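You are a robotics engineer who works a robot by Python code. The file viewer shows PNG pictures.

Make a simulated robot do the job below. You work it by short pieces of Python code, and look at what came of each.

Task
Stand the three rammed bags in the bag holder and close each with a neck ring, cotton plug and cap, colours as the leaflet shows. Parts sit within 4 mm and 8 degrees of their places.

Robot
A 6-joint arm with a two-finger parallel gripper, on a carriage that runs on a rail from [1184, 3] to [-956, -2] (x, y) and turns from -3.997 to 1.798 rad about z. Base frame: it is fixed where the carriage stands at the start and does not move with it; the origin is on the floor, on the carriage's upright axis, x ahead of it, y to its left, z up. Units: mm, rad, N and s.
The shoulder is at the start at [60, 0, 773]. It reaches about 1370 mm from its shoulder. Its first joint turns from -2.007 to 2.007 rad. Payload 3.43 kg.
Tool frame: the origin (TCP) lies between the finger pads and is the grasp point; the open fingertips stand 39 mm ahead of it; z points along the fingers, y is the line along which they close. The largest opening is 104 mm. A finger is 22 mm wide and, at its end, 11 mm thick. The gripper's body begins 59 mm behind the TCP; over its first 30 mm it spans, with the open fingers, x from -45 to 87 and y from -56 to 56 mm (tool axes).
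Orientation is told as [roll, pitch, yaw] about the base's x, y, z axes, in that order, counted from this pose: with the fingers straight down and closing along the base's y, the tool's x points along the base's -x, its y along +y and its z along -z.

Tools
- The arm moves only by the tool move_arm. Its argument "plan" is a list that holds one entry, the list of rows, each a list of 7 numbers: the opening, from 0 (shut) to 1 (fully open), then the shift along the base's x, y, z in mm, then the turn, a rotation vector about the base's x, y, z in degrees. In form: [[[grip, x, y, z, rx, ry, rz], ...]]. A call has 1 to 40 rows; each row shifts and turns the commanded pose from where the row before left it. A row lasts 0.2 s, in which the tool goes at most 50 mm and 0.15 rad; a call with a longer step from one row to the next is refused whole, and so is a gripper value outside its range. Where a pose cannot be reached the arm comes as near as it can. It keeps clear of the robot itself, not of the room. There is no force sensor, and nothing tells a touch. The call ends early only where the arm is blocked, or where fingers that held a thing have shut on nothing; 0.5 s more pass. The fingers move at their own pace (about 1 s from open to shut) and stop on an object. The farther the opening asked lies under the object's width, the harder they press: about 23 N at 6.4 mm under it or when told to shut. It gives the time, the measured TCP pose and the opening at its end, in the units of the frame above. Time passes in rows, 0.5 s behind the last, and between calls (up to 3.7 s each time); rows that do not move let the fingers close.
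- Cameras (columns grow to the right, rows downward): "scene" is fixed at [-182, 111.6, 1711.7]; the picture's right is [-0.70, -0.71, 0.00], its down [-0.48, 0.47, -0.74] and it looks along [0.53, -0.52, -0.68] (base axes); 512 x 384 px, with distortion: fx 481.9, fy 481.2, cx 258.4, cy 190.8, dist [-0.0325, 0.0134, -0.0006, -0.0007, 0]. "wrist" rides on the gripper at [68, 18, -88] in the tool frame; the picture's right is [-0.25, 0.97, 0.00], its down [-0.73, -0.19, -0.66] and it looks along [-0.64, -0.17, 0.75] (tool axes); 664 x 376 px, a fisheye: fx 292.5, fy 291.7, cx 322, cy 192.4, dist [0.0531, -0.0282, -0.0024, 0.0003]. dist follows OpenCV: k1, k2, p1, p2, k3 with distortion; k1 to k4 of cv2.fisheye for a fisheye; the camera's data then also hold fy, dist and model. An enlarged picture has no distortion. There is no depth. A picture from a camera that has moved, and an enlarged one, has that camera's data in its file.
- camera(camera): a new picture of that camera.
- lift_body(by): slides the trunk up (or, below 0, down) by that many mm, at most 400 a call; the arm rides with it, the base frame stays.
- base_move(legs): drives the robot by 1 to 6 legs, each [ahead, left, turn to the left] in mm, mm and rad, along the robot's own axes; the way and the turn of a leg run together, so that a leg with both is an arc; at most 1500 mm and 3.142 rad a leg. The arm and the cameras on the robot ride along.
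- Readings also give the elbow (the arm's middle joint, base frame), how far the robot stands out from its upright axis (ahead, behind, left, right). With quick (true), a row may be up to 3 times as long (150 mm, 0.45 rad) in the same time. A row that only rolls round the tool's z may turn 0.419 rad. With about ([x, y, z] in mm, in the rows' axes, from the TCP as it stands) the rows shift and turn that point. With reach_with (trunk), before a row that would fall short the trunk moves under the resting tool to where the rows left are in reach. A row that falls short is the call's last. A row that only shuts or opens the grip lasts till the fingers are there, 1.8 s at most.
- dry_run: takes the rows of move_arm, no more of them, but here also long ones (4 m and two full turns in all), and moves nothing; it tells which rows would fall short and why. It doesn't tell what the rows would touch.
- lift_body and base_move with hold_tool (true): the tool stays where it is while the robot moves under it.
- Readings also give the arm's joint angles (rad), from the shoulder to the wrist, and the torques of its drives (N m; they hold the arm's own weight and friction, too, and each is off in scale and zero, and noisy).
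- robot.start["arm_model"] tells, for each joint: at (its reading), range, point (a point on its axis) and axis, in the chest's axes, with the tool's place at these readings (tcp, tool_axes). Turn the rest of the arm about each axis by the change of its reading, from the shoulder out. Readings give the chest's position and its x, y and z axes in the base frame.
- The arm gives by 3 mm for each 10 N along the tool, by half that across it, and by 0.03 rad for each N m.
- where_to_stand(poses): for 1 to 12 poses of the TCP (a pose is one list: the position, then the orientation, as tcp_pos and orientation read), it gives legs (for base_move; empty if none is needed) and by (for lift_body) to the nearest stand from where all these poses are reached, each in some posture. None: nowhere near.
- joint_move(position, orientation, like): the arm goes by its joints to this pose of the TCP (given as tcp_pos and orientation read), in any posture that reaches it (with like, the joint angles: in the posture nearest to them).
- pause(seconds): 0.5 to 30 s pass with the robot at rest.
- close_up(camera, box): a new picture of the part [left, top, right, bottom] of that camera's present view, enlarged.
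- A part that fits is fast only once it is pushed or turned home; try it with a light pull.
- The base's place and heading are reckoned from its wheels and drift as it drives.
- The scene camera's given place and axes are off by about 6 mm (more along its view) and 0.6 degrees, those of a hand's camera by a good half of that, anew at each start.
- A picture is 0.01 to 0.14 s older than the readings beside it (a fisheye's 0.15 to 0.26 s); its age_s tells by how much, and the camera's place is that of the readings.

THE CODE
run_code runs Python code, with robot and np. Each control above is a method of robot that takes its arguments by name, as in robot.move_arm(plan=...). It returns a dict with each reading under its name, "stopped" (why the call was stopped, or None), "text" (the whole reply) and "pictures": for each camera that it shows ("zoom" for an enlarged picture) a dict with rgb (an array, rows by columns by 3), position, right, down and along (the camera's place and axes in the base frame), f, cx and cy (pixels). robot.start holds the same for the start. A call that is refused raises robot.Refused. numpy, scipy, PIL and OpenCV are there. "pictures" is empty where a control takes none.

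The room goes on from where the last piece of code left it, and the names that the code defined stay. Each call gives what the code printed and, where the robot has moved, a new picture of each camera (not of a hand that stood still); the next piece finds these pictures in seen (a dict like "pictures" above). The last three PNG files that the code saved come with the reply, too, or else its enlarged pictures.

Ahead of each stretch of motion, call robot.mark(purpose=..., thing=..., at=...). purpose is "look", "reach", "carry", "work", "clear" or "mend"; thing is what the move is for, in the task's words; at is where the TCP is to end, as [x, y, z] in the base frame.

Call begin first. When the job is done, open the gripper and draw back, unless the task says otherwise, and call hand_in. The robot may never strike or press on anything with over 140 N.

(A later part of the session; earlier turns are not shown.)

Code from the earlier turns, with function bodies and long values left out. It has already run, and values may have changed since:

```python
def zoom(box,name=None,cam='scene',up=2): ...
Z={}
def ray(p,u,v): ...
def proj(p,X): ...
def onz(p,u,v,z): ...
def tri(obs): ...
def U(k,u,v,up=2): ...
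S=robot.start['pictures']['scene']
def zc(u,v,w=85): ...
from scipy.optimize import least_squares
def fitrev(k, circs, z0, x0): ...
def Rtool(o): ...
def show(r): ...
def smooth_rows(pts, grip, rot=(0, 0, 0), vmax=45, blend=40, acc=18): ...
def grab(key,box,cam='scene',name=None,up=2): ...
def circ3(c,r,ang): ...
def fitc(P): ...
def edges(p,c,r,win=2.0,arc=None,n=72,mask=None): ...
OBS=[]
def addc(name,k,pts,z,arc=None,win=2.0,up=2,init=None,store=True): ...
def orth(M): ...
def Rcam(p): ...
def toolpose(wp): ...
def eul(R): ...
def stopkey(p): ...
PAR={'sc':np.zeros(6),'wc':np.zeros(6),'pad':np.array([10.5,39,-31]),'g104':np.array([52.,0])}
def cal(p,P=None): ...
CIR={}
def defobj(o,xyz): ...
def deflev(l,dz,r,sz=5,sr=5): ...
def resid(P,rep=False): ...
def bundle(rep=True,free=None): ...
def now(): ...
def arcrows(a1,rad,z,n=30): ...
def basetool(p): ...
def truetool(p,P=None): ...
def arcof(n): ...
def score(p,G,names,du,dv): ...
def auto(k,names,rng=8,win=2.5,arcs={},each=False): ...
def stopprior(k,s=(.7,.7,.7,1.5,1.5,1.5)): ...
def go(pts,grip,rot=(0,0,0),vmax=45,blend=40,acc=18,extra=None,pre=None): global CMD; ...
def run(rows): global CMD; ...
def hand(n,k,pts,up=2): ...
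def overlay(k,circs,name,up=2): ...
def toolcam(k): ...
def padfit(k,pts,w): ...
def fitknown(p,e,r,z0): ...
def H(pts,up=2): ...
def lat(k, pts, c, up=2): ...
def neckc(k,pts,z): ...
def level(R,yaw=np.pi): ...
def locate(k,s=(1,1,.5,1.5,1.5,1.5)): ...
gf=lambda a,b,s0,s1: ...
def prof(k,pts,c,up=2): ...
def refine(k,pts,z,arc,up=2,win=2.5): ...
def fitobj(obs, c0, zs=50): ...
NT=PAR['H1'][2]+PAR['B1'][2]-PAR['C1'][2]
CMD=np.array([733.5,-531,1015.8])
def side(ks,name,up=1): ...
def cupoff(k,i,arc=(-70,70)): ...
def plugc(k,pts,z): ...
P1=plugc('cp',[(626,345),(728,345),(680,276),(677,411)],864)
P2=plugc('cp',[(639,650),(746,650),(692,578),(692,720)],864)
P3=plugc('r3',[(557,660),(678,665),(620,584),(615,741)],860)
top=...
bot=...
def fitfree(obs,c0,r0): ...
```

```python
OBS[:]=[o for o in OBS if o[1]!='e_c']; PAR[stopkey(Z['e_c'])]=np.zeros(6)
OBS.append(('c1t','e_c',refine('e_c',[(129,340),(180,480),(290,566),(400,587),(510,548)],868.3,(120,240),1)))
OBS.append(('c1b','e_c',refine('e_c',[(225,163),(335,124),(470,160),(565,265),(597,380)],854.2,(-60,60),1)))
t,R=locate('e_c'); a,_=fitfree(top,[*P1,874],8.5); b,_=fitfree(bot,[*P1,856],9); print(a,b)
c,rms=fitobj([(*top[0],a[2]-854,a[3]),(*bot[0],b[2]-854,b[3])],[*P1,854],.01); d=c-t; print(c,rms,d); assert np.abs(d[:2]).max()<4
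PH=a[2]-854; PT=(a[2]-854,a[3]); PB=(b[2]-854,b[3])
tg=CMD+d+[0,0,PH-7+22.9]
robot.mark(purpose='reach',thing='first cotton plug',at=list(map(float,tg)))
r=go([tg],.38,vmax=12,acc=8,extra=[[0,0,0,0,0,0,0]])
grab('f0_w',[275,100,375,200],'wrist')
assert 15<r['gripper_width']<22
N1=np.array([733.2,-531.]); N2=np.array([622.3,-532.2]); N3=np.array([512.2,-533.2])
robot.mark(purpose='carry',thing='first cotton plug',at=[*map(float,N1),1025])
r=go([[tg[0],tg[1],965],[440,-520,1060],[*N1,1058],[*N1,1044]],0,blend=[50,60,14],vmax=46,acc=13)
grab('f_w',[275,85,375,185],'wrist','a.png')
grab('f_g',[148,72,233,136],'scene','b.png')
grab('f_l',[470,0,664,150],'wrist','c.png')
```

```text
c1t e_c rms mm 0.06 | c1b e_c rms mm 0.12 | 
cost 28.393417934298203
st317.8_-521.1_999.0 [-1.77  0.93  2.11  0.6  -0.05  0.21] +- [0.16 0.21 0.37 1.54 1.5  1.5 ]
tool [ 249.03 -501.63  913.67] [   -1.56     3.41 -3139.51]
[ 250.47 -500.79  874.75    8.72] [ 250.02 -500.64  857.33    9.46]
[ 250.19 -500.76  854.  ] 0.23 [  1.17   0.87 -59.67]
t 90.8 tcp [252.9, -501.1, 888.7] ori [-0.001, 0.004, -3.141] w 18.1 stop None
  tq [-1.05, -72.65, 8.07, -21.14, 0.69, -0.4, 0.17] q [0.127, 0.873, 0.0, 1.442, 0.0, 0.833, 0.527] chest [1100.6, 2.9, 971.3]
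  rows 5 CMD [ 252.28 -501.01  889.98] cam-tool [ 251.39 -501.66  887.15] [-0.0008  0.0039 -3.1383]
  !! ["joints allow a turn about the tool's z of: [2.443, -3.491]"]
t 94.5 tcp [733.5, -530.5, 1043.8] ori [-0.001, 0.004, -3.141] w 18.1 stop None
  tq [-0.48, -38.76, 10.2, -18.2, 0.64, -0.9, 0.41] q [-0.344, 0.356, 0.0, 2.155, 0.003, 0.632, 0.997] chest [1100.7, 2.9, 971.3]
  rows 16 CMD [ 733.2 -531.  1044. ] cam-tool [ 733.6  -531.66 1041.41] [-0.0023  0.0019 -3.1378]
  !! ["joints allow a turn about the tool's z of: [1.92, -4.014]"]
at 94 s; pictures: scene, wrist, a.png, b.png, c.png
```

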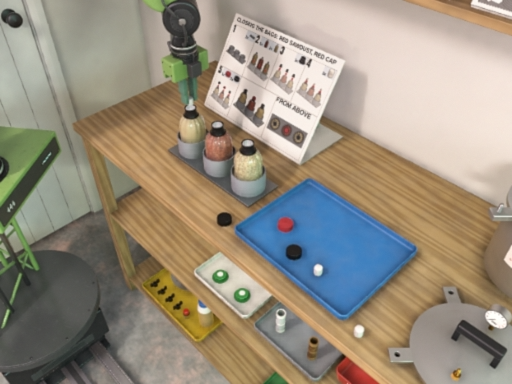

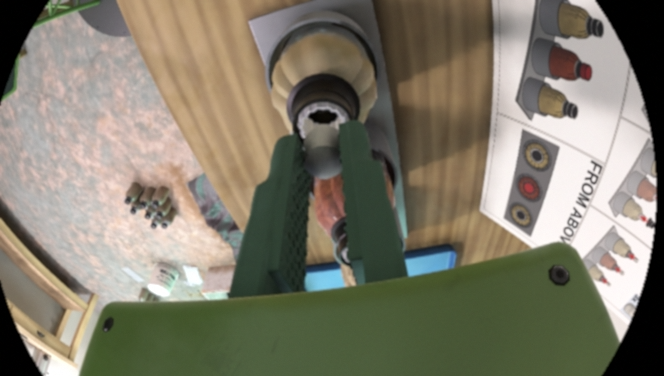

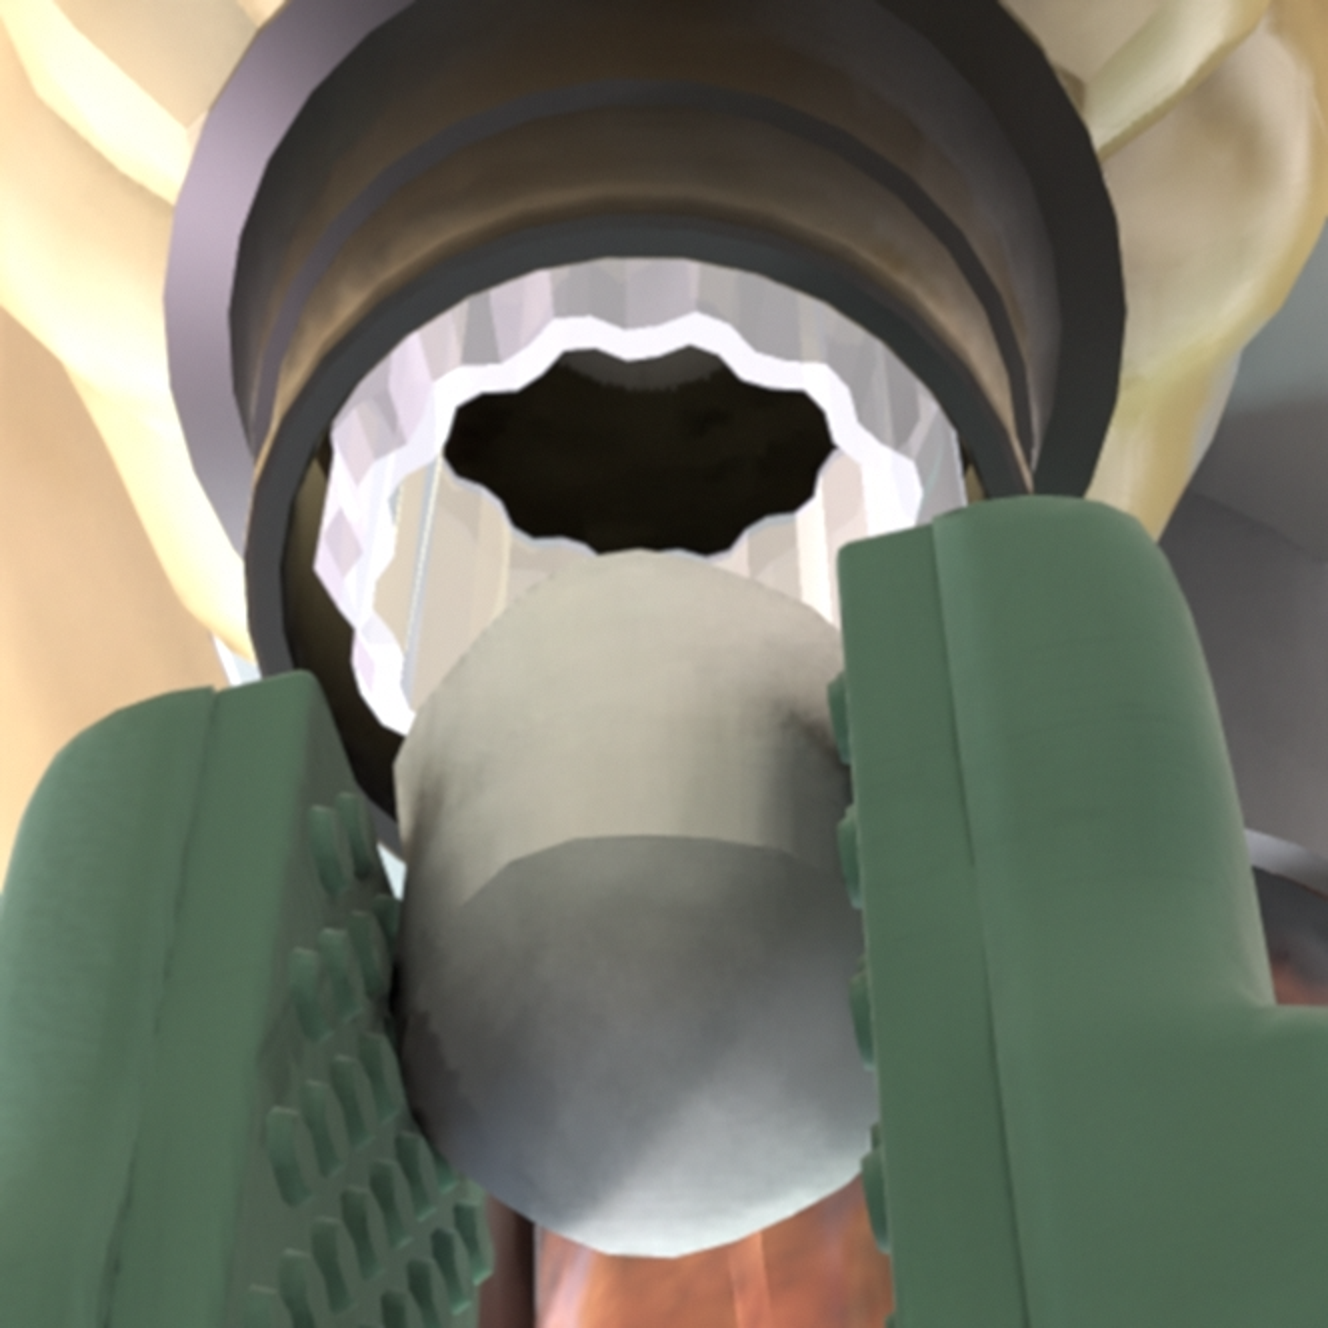

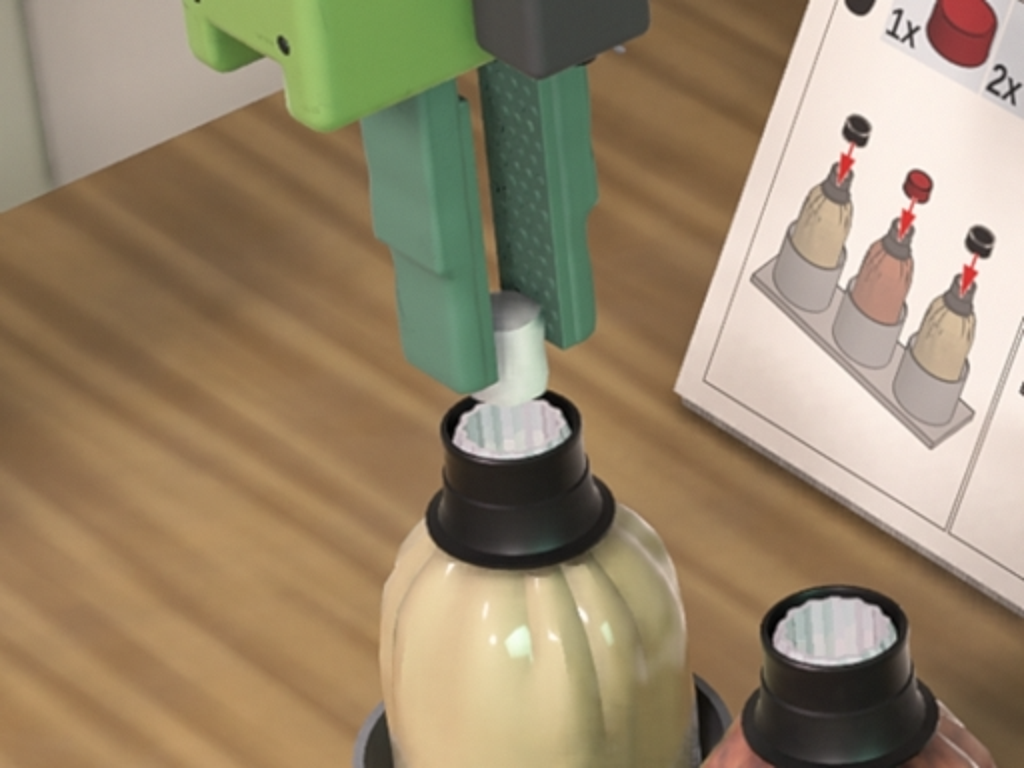

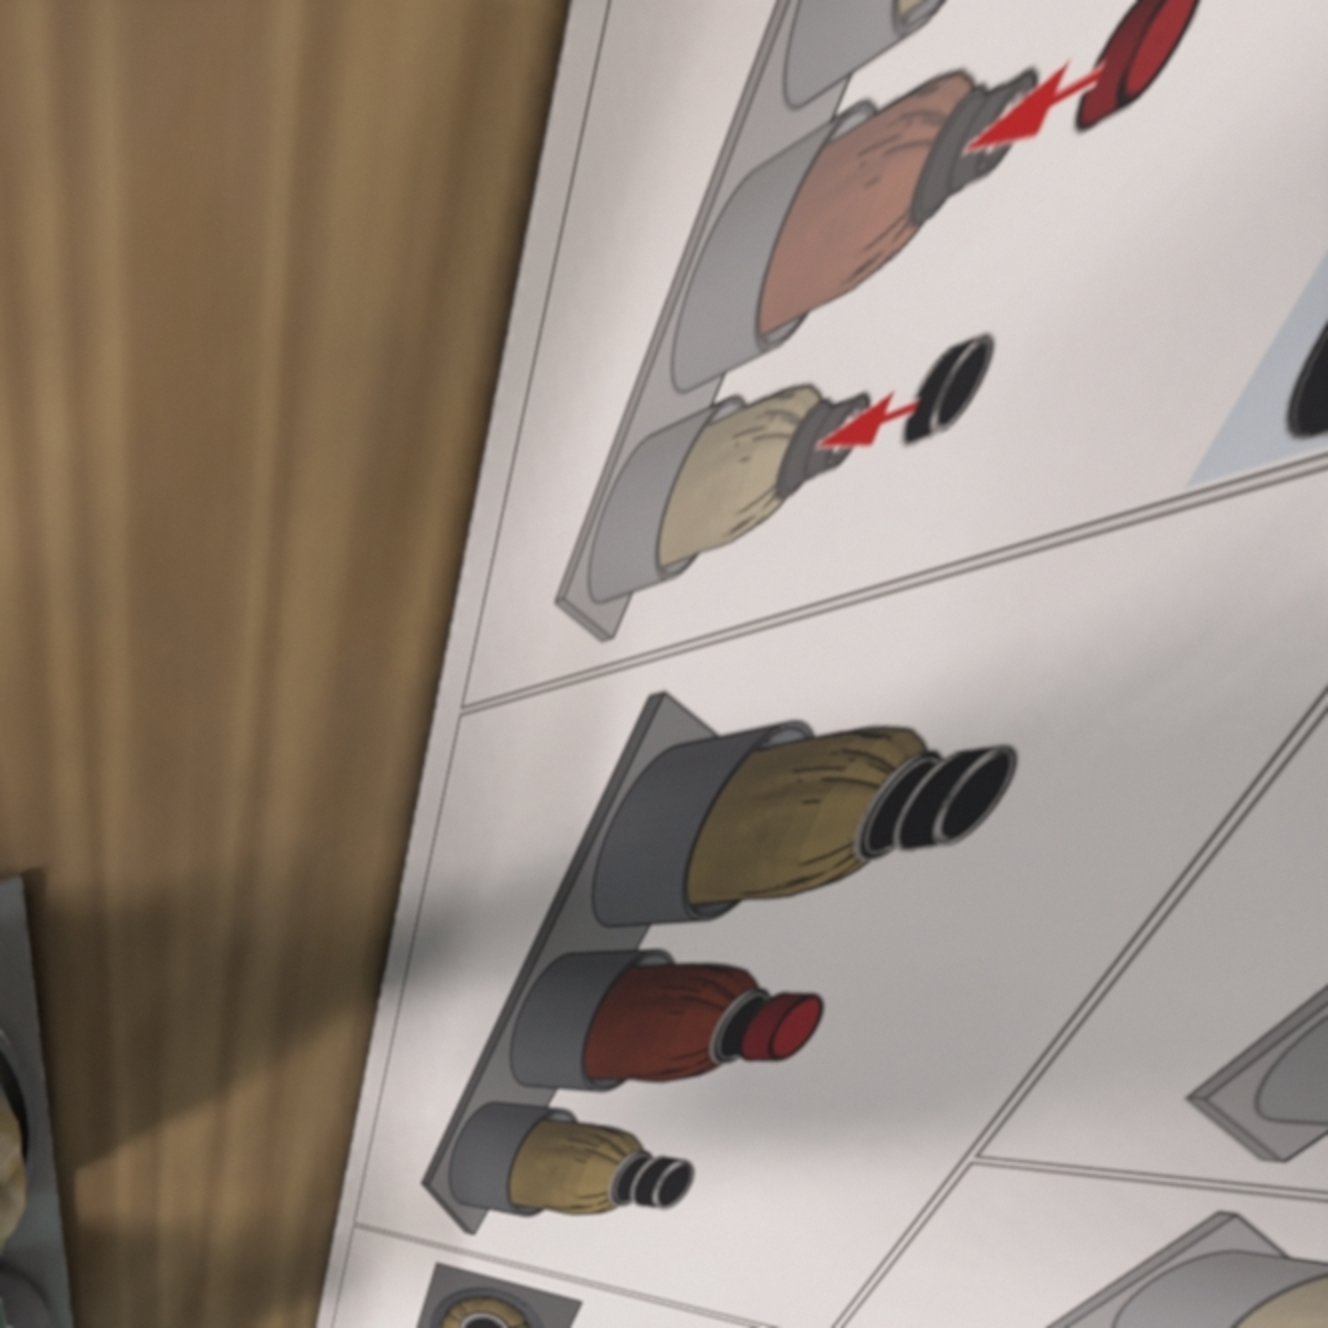

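```python
t,R=truetool(Z['f_w'])
pw=[('f_w',H([(445,925),(510,862),(580,838),(690,834),(790,851),(860,1176),(790,1216),(680,1256),(600,1250),(520,1210),(430,1130)]),*PT),('f_w',H([(395,765),(425,700),(510,600),(570,565),(640,548),(720,565),(800,600),(835,630)]),*PB)]
ps=[('f_g',H([(495,294),(512,291),(530,297),(542,308)]),*PT),('f_g',H([(473,394),(490,403),(510,407),(530,402),(548,385)]),*PB)]
print('plug wrist',fitobj(pw,[*t[:2],t[2]-35],50),'both',fitobj(pw+ps,[*t[:2],t[2]-35],50),t)
nw=[('f_w',H([(565,317),(705,313),(825,365),(915,465),(441,380),(364,478),(340,590),(385,715)]),0,12.04)]
nw2=[('f_w',refine('f_w',[(163,300),(215,95),(1127,310),(1065,85),(190,480)],976.5,[(-90,-45),(45,90)]),-24,21.3)]
ns=[('f_g',refine('f_g',[(426,513),(455,556),(520,570),(585,552),(616,505)],976.5,(-90,90)),-24,21.3)]
print('neck wrist',fitobj(nw+nw2,[*N1,NT],50),'both',fitobj(nw+nw2+ns,[*N1,NT],50))
pl=fitobj(pw+ps,[*t[:2],t[2]-35],50)[0]; nk=fitobj(nw+nw2+ns,[*N1,NT],50)[0]; print(nk-pl)
print(lat('f_g',[(426,513),(616,505),(440,425),(581,420)],pl).reshape(-1,2).mean(1), lat('f_g',[(549,375),(544,320)],pl))
```

```text
plug wrist (array([ 732.35, -530.53, 1008.73]), np.float64(0.22)) both (array([ 731.98, -531.12, 1008.5 ]), np.float64(0.54)) [ 733.53 -530.79 1043.2 ]
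neck wrist (array([ 734.04, -530.39, 1000.45]), np.float64(0.11)) both (array([ 733.5 , -530.56,  999.88]), np.float64(0.47))
[ 1.52  0.56 -8.63]
[-0.01 -0.25] [9.3  9.46]
at 94 s; pictures: none, as the robot has not moved
```

```python
def relfit(A,B,a0,b0):
    C={o[0]:cal(Z[o[0]]) for o in A+B}
    def g(obs,c,o):
        return np.concatenate([(np.hypot(*(onz(C[k],e[:,0],e[:,1],c[2]+dz+(o[2] if Z[k]['cam']=='scene' else 0))[:,:2]-c[:2]-(o[:2] if Z[k]['cam']=='scene' else 0)).T)-r)*np.sqrt(5/len(e)) for k,e,dz,r in obs])
    s=least_squares(lambda q:np.r_[g(A,q[:3],q[6:]),g(B,q[3:6],q[6:]),q[6:]*.1],np.r_[a0,b0,0,0,0])
    print('held',s.x[:3],'target',s.x[3:6],'cam off',s.x[6:],'rms',np.sqrt((s.fun**2).sum()/5/len(A+B)).round(2),'d',s.x[3:6]-s.x[:3]); return s.x[:3],s.x[3:6]
pl,nk=relfit(pw+ps,nw+nw2+ns,pl,nk)
print(fitobj(ps,[*t[:2],1008.73],.01),fitobj(ns,[*N1,1000.45],.01))
overlay('f_g',[(fitobj(ps,[*t[:2],1008.73],.01)[0]+[0,0,z],r) for z,r in (PT,PB)]+[(fitobj(ns,[*N1,1000.45],.01)[0]+[0,0,z],r) for z,r in ((-24,21.3),(0,15.7))],'a.png')
side(['f0_w','f_w'],'b.png')
```

```text
held [ 732.44 -530.55 1008.88] target [ 733.96 -530.37 1000.26] cam off [-1.87 -0.3   0.38] rms 0.29 d [ 1.52  0.18 -8.62]
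(array([ 731.27, -531.34, 1008.73]), np.float64(0.48)) (array([ 732.31, -530.85, 1000.45]), np.float64(0.17))
at 94 s; pictures: a.png, b.png
```

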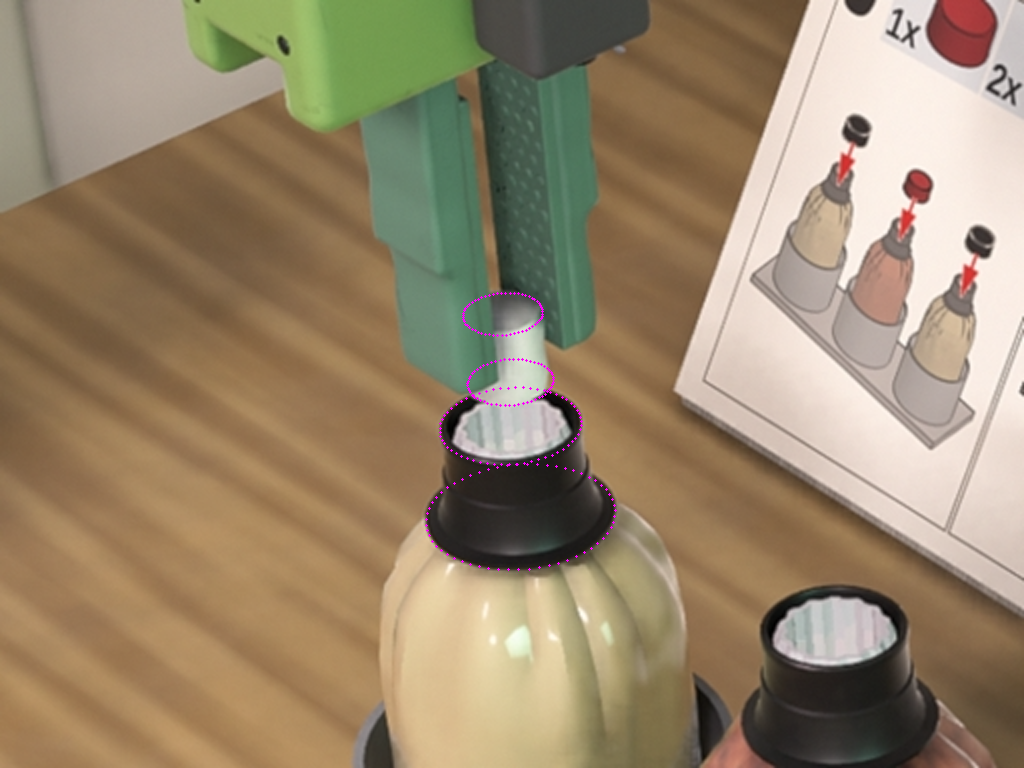

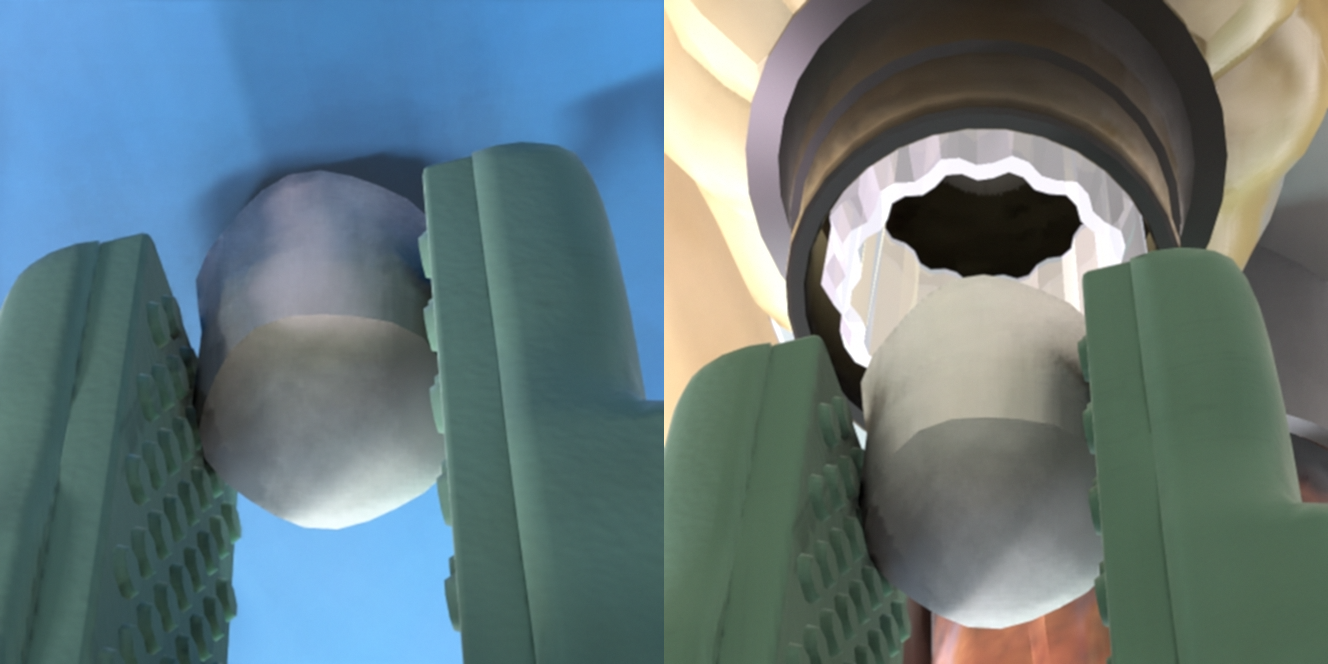

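```python
h=CMD[:2]+[1.35,.25]
robot.mark(purpose='carry',thing='first cotton plug',at=[*map(float,h),1025])
r=go([[*h,CMD[2]-6],[*h,CMD[2]-18]],0,vmax=5,acc=4,blend=3)
grab('g_w',[275,95,375,195],'wrist'); grab('g_g',[148,76,233,140],'scene')
robot.mark(purpose='clear',thing='first cotton plug',at=[*map(float,h),1025])
r=run([[.25,0,0,0,0,0,0]])
grab('g2_w',[275,95,375,195],'wrist'); grab('g2_g',[148,76,233,140],'scene')
side(['g_w','g2_w'],'a.png'); side(['g_g','g2_g'],'b.png',1.5)
```

```text
t 95.7 tcp [732.7, -530.1, 1025.3] ori [-0.001, 0.004, -3.141] w 18.1 stop None
  tq [-1.86, -43.4, 9.9, -17.5, 0.35, -0.9, 0.11] q [-0.346, 0.377, 0.0, 2.175, 0.003, 0.593, 0.997] chest [1100.7, 2.9, 971.3]
  rows 5 CMD [ 734.55 -530.75 1026.  ] cam-tool [ 733.31 -532.08 1024.86] [-0.0033  0.0015 -3.1406]
  !! ["joints allow a turn about the tool's z of: [1.92, -4.014]"]
t 96.3 tcp [734.1, -530.6, 1024.8] ori [-0.001, 0.002, -3.141] w 25.8 stop None
  tq [-3.21, -40.92, 9.22, -15.85, 0.69, -0.6, 0.3] q [-0.346, 0.375, 0.0, 2.175, 0.002, 0.593, 0.997] chest [1100.7, 2.9, 971.4]
  rows 1 CMD [ 734.55 -530.75 1026.  ] cam-tool [ 732.3  -531.51 1024.77] [-0.003   0.0028 -3.1391]
  !! ["joints allow a turn about the tool's z of: [1.92, -4.014]"]
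at 96 s; pictures: scene, wrist, a.png, b.png
```

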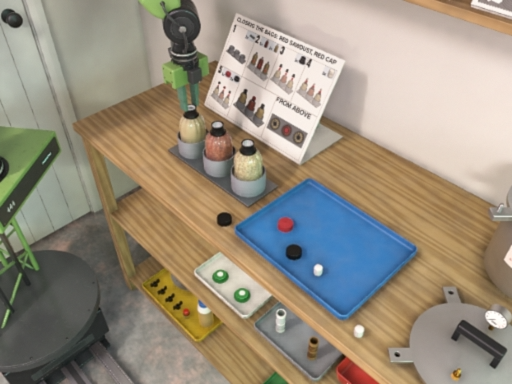

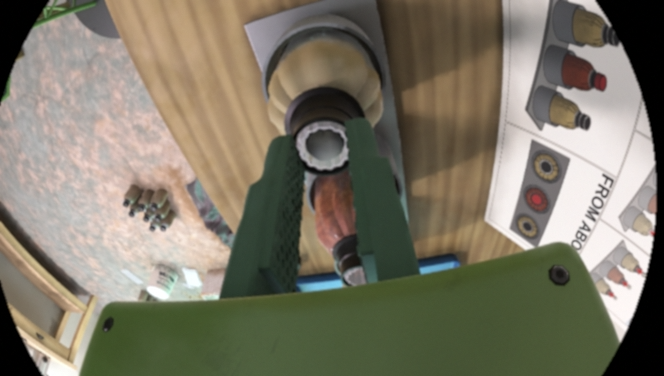

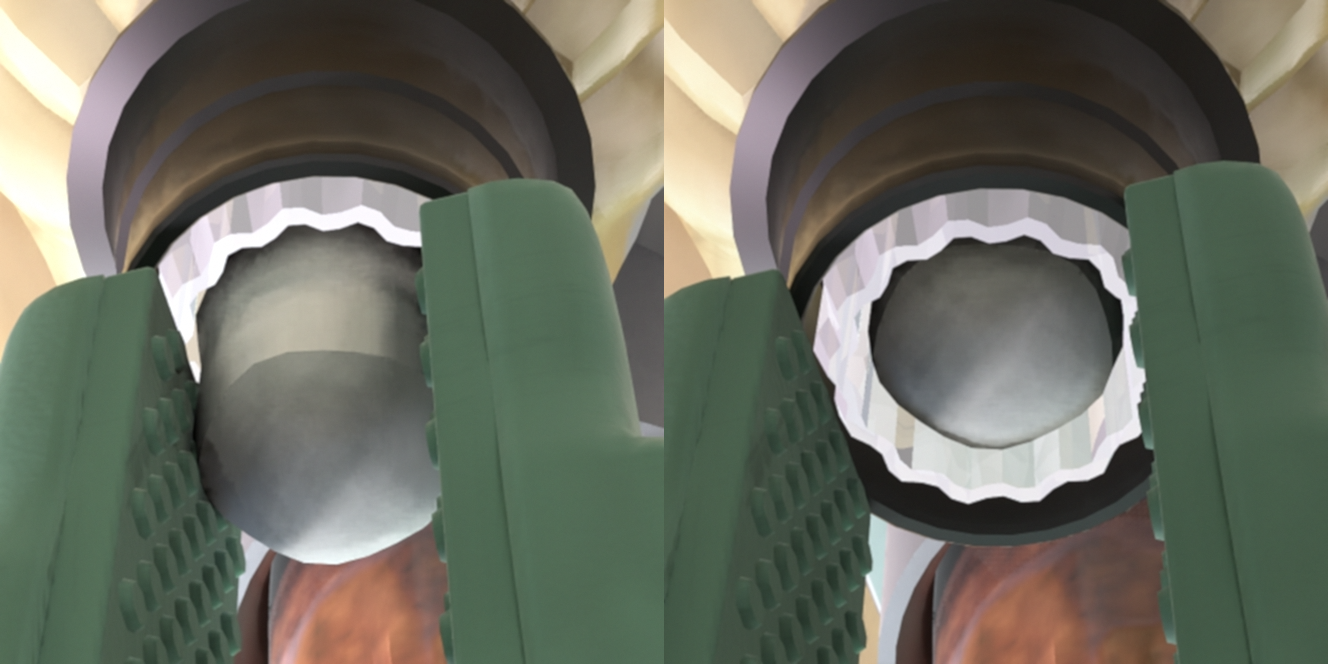

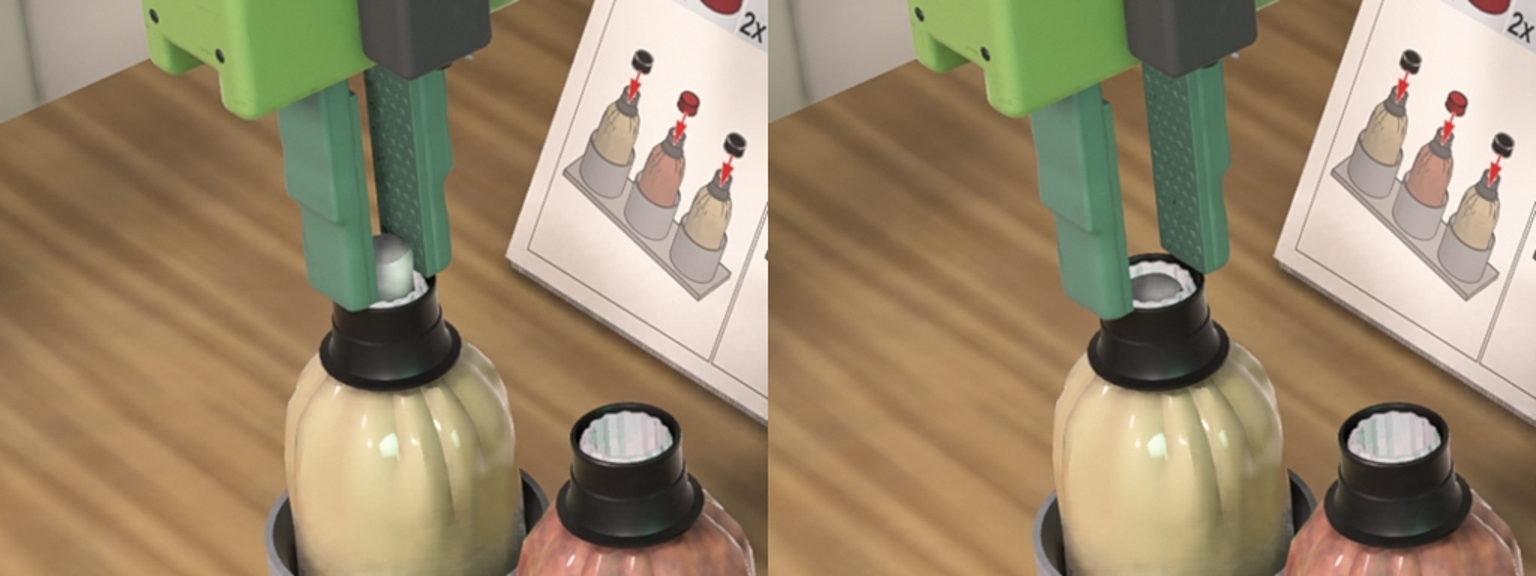

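```python
print('plug top in tool',fitknown(toolcam('g2_w'),H([(210,350),(225,395),(270,432),(330,449),(385,437),(435,400),(448,340),(425,280)],1),8.72,27),'neck',fitknown(toolcam('g2_w'),H([(297,222),(362,220),(427,246),(298,503),(367,502),(430,480),(236,482),(186,437),(171,372),(184,305),(230,252)],1),12.04,25))
p=P2+[-.7,.7]
robot.mark(purpose='reach',thing='second cotton plug',at=[*map(float,p),891])
r=go([[*CMD[:2],1048],[440,-486,1042],[*p,965],[*p,892]],gf(.25,.38,.1,.3),blend=[12,50,45],vmax=48,acc=13)
grab('h_w',[265,85,385,205],'wrist','a.png',up=1.5)
```

```text
plug top in tool (array([-0.83,  0.13, 26.83]), np.float64(0.1184188760456)) neck (array([-1.61,  0.15, 25.01]), np.float64(0.1659618194398842))
t 100.1 tcp [200.5, -448.1, 890.6] ori [0.001, 0.002, -3.141] w 39.5 stop None
  tq [-1.78, -74.01, 9.44, -21.04, 0.44, -0.4, 0.1] q [0.202, 0.894, 0.0, 1.379, 0.0, 0.871, 0.45] chest [1100.6, 2.8, 971.3]
  rows 17 CMD [ 200.53 -446.92  892.  ] cam-tool [ 200.11 -448.45  891.26] [-0.0011  0.0008 -3.1379]
  !! ["joints allow a turn about the tool's z of: [2.443, -3.316]"]
at 100 s; pictures: scene, wrist, a.png
```

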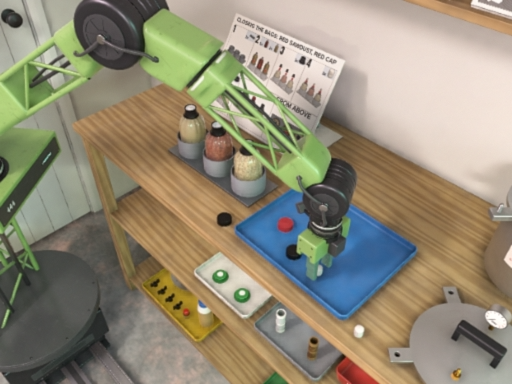

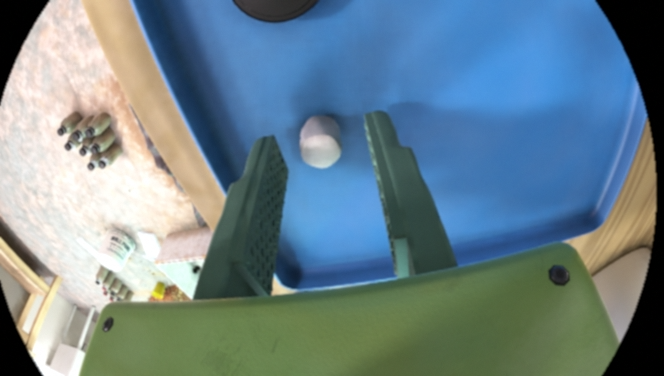

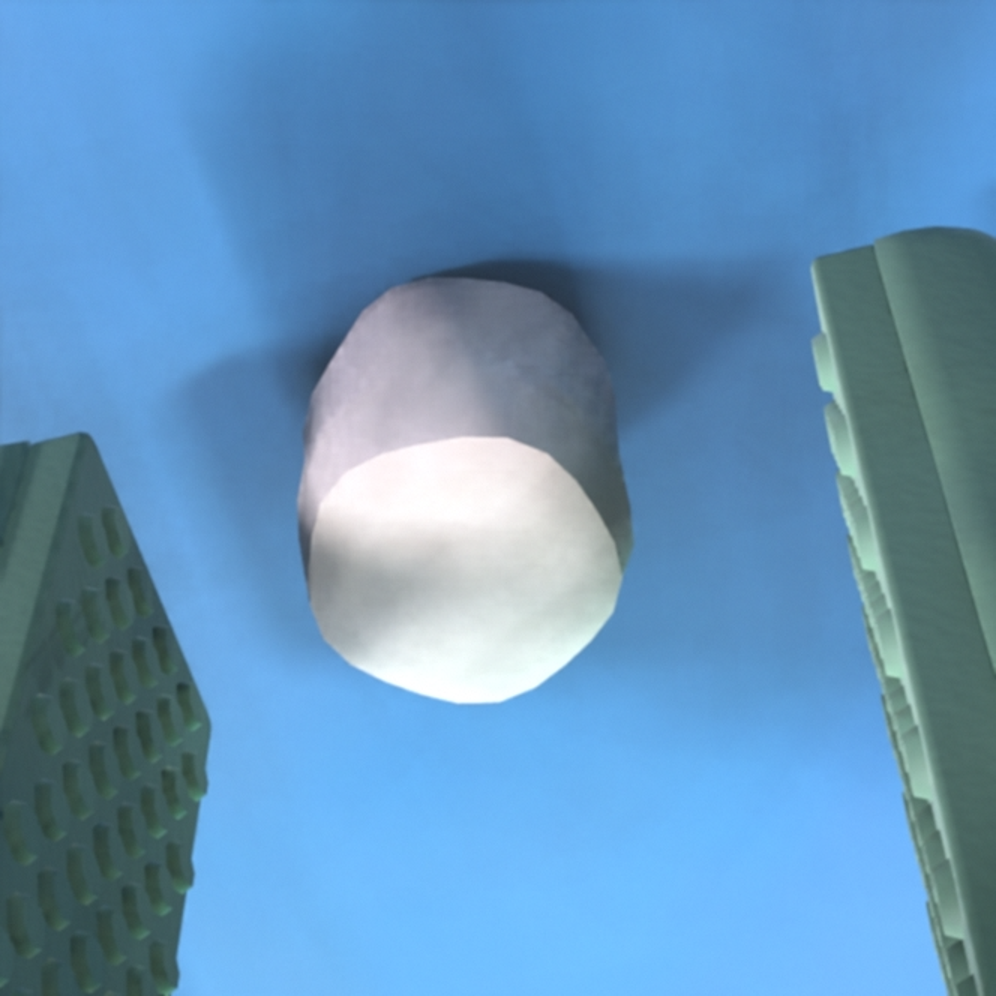

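```python
t,R=truetool(Z['h_w'])
pw=[('h_w',H([(309,590),(322,503),(390,450),(490,436),(560,468),(622,570),(590,640),(500,703),(400,688),(330,645)],1.5),*PT),('h_w',H([(312,400),(355,322),(420,279),(490,279),(550,298),(605,365)],1.5),*PB)]
c,rms=fitobj(pw,[*t[:2],854],.5); d=c-t; print(c,rms,d); assert np.abs(d[:2]).max()<2.5
robot.mark(purpose='reach',thing='second cotton plug',at=list(map(float,t)))
r=run([[0,0,0,0,0,0,0]]); assert 15<r['gripper_width']<22
n=N2-[d[0],0]
robot.mark(purpose='carry',thing='second cotton plug',at=[*map(float,n),1025])
r=go([[CMD[0],CMD[1],965],[435,-500,1062],[*n,1060],[*n,1045]],0,blend=[50,60,14],vmax=46,acc=13)
grab('i_w',[275,85,375,185],'wrist','a.png')
grab('i_g',[174,89,259,153],'scene','b.png')
```

```text
[ 202.41 -447.1   852.44] 0.28 [  2.01   1.09 -38.32]
t 100.9 tcp [200.6, -448.1, 890.7] ori [0.001, 0.002, -3.141] w 17.8 stop None
  tq [-3.94, -72.45, 9.58, -20.24, 0.64, -0.72, 0.31] q [0.202, 0.894, 0.0, 1.379, 0.0, 0.871, 0.452] chest [1100.6, 2.9, 971.3]
  rows 1 CMD [ 200.53 -446.92  892.  ] cam-tool [ 200.19 -448.46  891.38] [-0.0011  0.0007 -3.1378]
  !! ["joints allow a turn about the tool's z of: [2.443, -3.316]"]
t 104.4 tcp [621.7, -531.8, 1044.2] ori [0.001, 0.002, -3.141] w 17.8 stop None
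  tq [-2.02, -47.63, 9.65, -19.06, 0.62, -0.73, 0.17] q [-0.202, 0.428, 0.0, 2.012, 0.002, 0.703, 0.855] chest [1100.7, 3.0, 971.3]
  rows 15 CMD [ 620.29 -532.2  1045.  ] cam-tool [ 621.   -533.37 1043.86] [-0.0005  0.0007 -3.1384]
  !! ["joints allow a turn about the tool's z of: [2.094, -3.84]"]
at 104 s; pictures: scene, wrist, a.png, b.png
```

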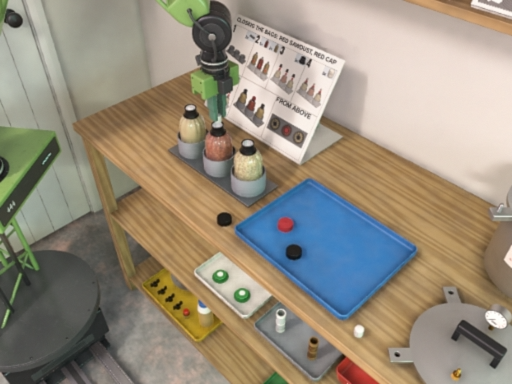

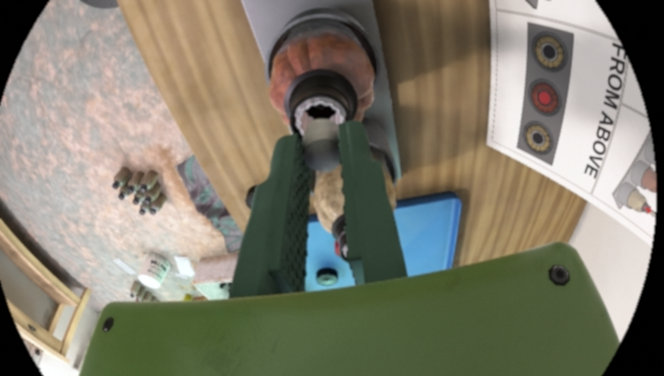

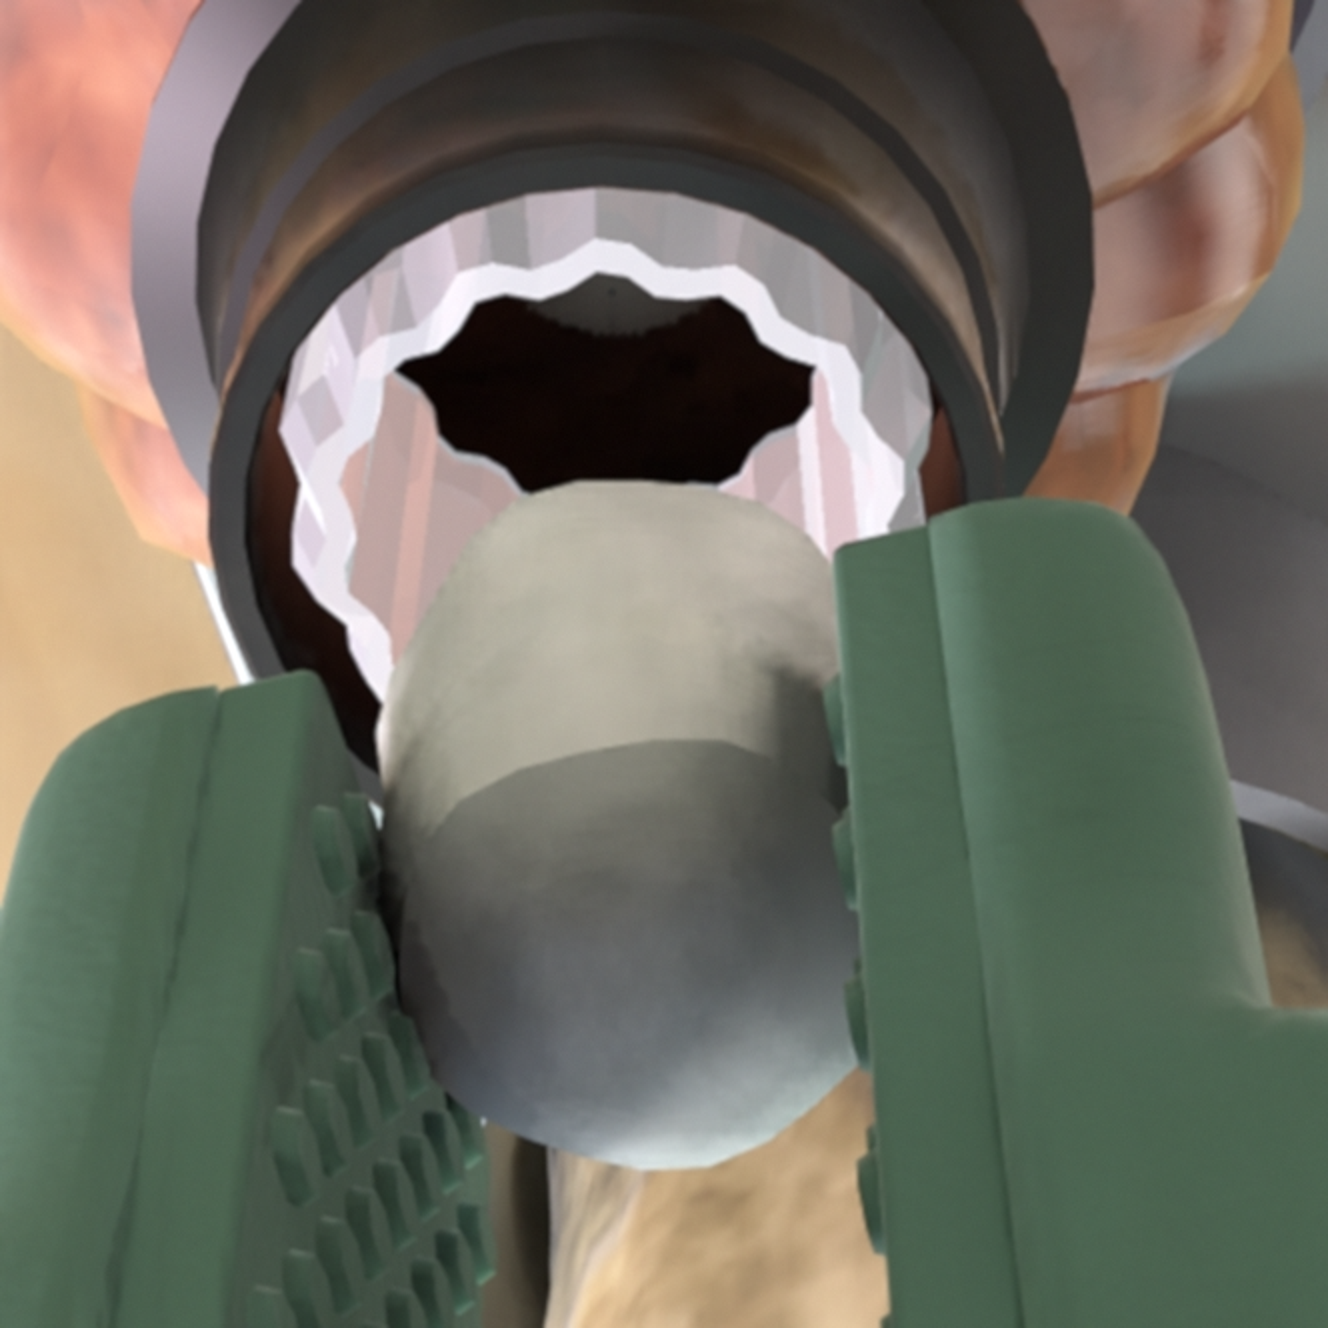

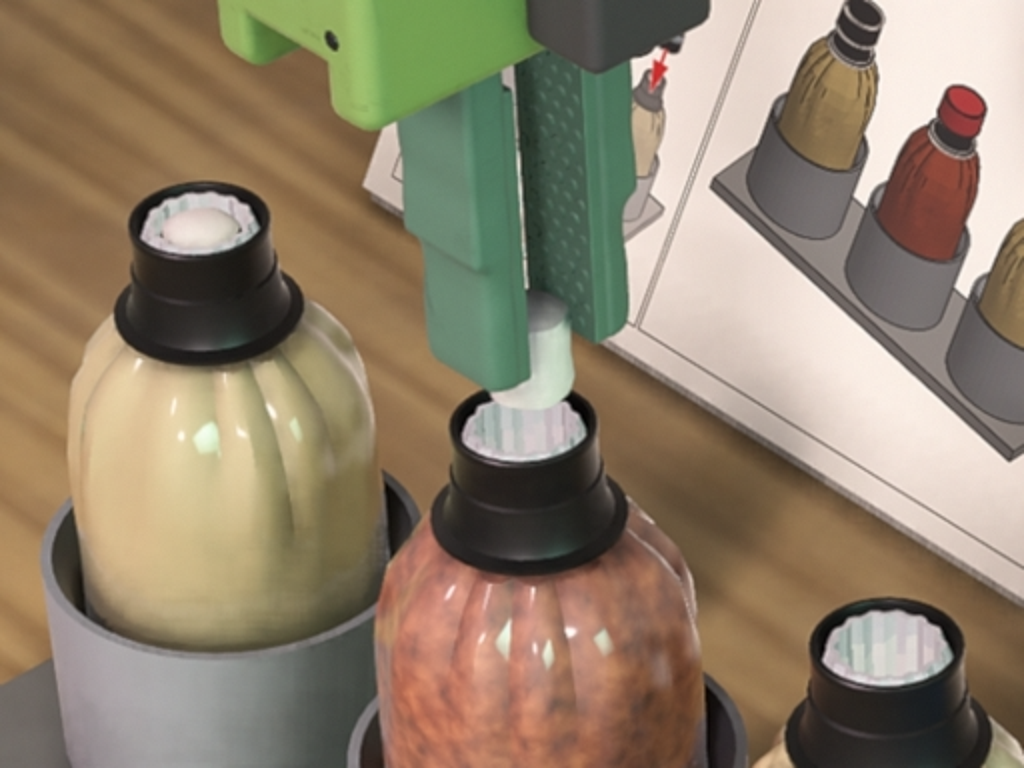

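```python
t,R=truetool(Z['i_w'])
pw=[('i_w',H([(430,828),(470,792),(540,763),(650,740),(720,740),(780,757),(850,1075),(790,1125),(710,1164),(640,1169),(560,1149),(470,1110),(420,1040)]),*PT),('i_w',H([(378,730),(400,660),(445,580),(500,515),(570,482),(660,481),(740,497),(810,545)]),*PB)]
ps=[('i_g',H([(530,290),(548,293),(562,301),(569,311)]),*PT),('i_g',H([(492,398),(508,407),(530,410),(553,406),(572,390)]),*PB)]
nw=[('i_w',H([(610,239),(735,265),(842,345),(903,470),(472,266),(364,350),(309,460),(315,585),(380,695)]),0,12.04),('i_w',refine('i_w',[(131,240),(160,85),(1094,240),(1050,60),(165,410)],976.5,[(-90,-50),(50,90)]),-24,21.4)]
ns=[('i_g',refine('i_g',[(430,517),(460,560),(528,576),(597,557),(630,510)],976.5,(-90,90)),-24,21.4)]
pl,nk=relfit(pw+ps,nw+ns,[*t[:2],t[2]-37],[*N2,NT]); d=nk-pl; print(t); assert np.linalg.norm(d[:2])<3.5
h=CMD[:2]+d[:2]; dz=t[2]-nk[2]-25.3
robot.mark(purpose='carry',thing='second cotton plug',at=[*map(float,h),1025])
r=go([[*h,CMD[2]-5],[*h,CMD[2]-dz]],0,vmax=5,acc=4,blend=2)
grab('j_w',[275,95,375,195],'wrist'); grab('j_g',[174,93,259,157],'scene')
assert abs(r['tcp_pos'][2]-(t[2]-dz))<1.8
robot.mark(purpose='clear',thing='second cotton plug',at=[*map(float,h),1025])
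r=run([[.25,0,0,0,0,0,0]])
grab('j2_w',[275,95,375,195],'wrist'); grab('j2_g',[174,93,259,157],'scene')
side(['j_w','j2_w'],'a.png'); side(['j_g','j2_g'],'b.png',1.5)
```

```text
held [ 622.05 -531.96 1006.87] target [ 624.17 -530.93  999.33] cam off [-2.3   0.14  1.38] rms 0.22 d [ 2.12  1.03 -7.54]
[ 621.53 -532.19 1044.12]
t 105.8 tcp [623.2, -532.7, 1024.2] ori [0.001, 0.002, -3.141] w 17.8 stop None
  tq [-3.36, -48.09, 11.67, -19.72, 0.71, -0.64, 0.03] q [-0.202, 0.445, 0.0, 2.035, 0.002, 0.663, 0.855] chest [1100.6, 2.8, 971.3]
  rows 6 CMD [ 622.41 -531.17 1025.52] cam-tool [ 622.17 -531.69 1022.76] [-0.0007 -0.0007 -3.138 ]
  !! ["joints allow a turn about the tool's z of: [2.094, -3.84]"]
t 106.4 tcp [623.1, -531.1, 1025.7] ori [0.001, 0.002, -3.141] w 25.7 stop None
  tq [-3.38, -46.44, 7.61, -17.27, 0.68, -0.56, 0.28] q [-0.202, 0.445, 0.0, 2.033, 0.0, 0.665, 0.857] chest [1100.7, 2.9, 971.3]
  rows 1 CMD [ 622.41 -531.17 1025.52] cam-tool [ 622.66 -531.96 1025.44] [-0.0017 -0.0002 -3.14  ]
  !! ["joints allow a turn about the tool's z of: [2.094, -3.84]"]
at 106 s; pictures: scene, wrist, a.png, b.png
```

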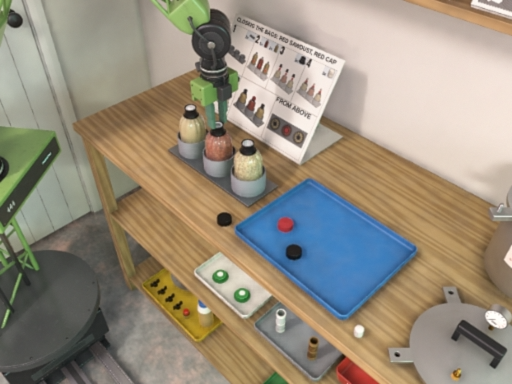

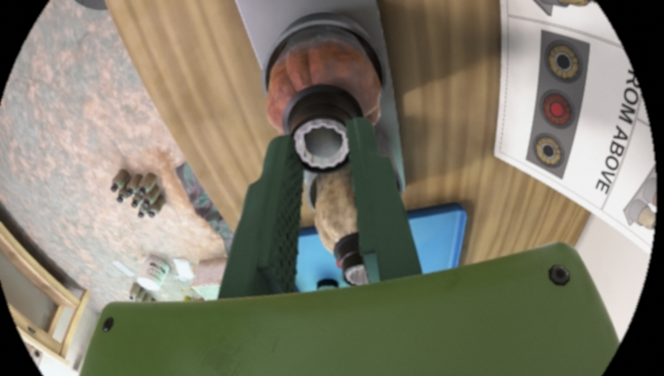

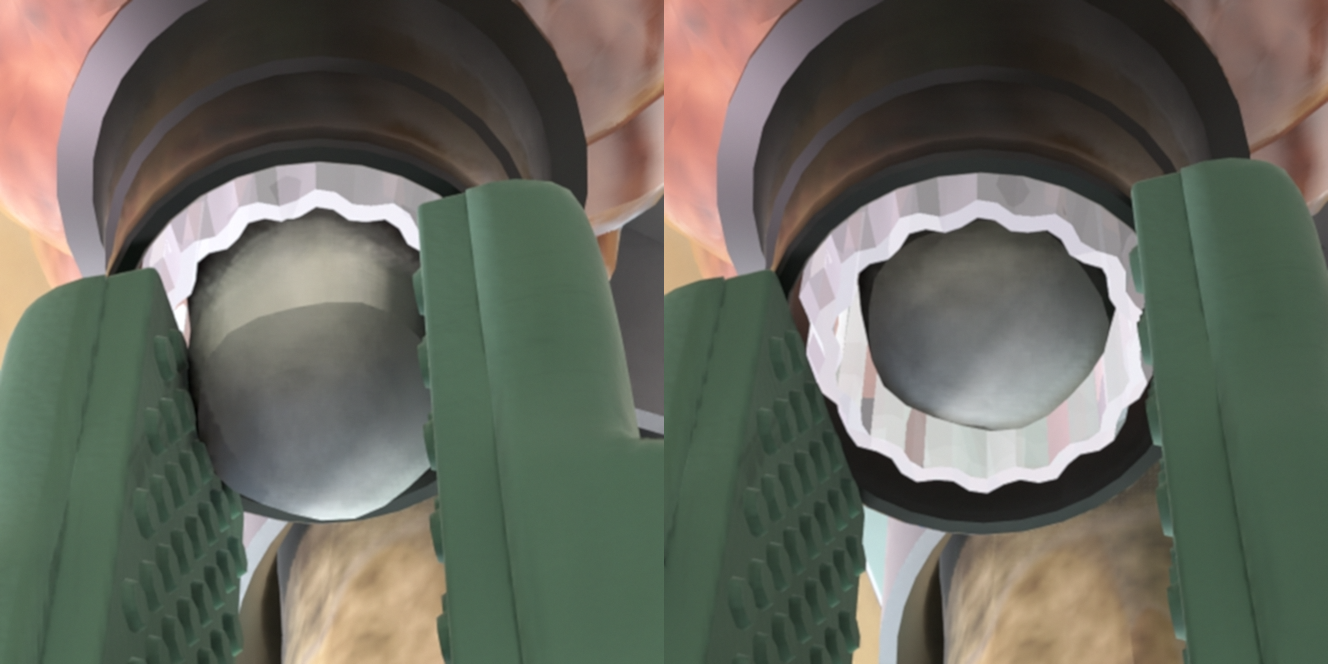

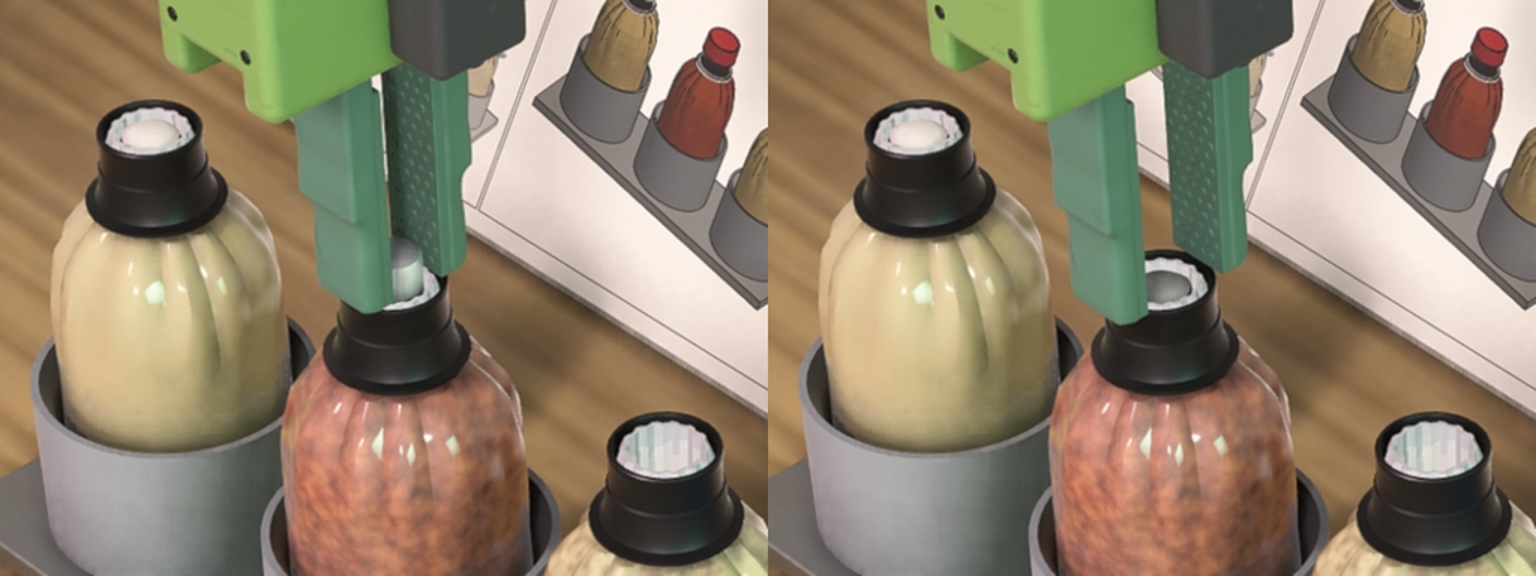

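```python
p=P3+[0,.7]
robot.mark(purpose='reach',thing='third cotton plug',at=[*map(float,p),887])
r=go([[*CMD[:2],1048],[440,-487,1042],[*p,960],[*p,888]],gf(.25,.38,.1,.3),blend=[12,50,45],vmax=48,acc=13)
grab('k_w',[265,85,385,205],'wrist','a.png',up=1.5)
```

```text
t 110.5 tcp [46.0, -392.4, 886.7] ori [-0.006, -0.002, -3.14] w 39.4 stop None
  tq [0.06, -80.06, 9.79, -21.88, 0.64, -0.61, 0.21] q [0.312, 1.084, 0.0, 0.923, -0.005, 1.136, 0.342] chest [1100.6, 2.8, 971.3]
  rows 18 CMD [  47.35 -390.72  888.  ] cam-tool [  46.23 -391.43  885.95] [-0.0027 -0.     -3.1376]
  !! ["joints allow a turn about the tool's z of: [2.618, -3.316]"]
at 110 s; pictures: scene, wrist, a.png
```

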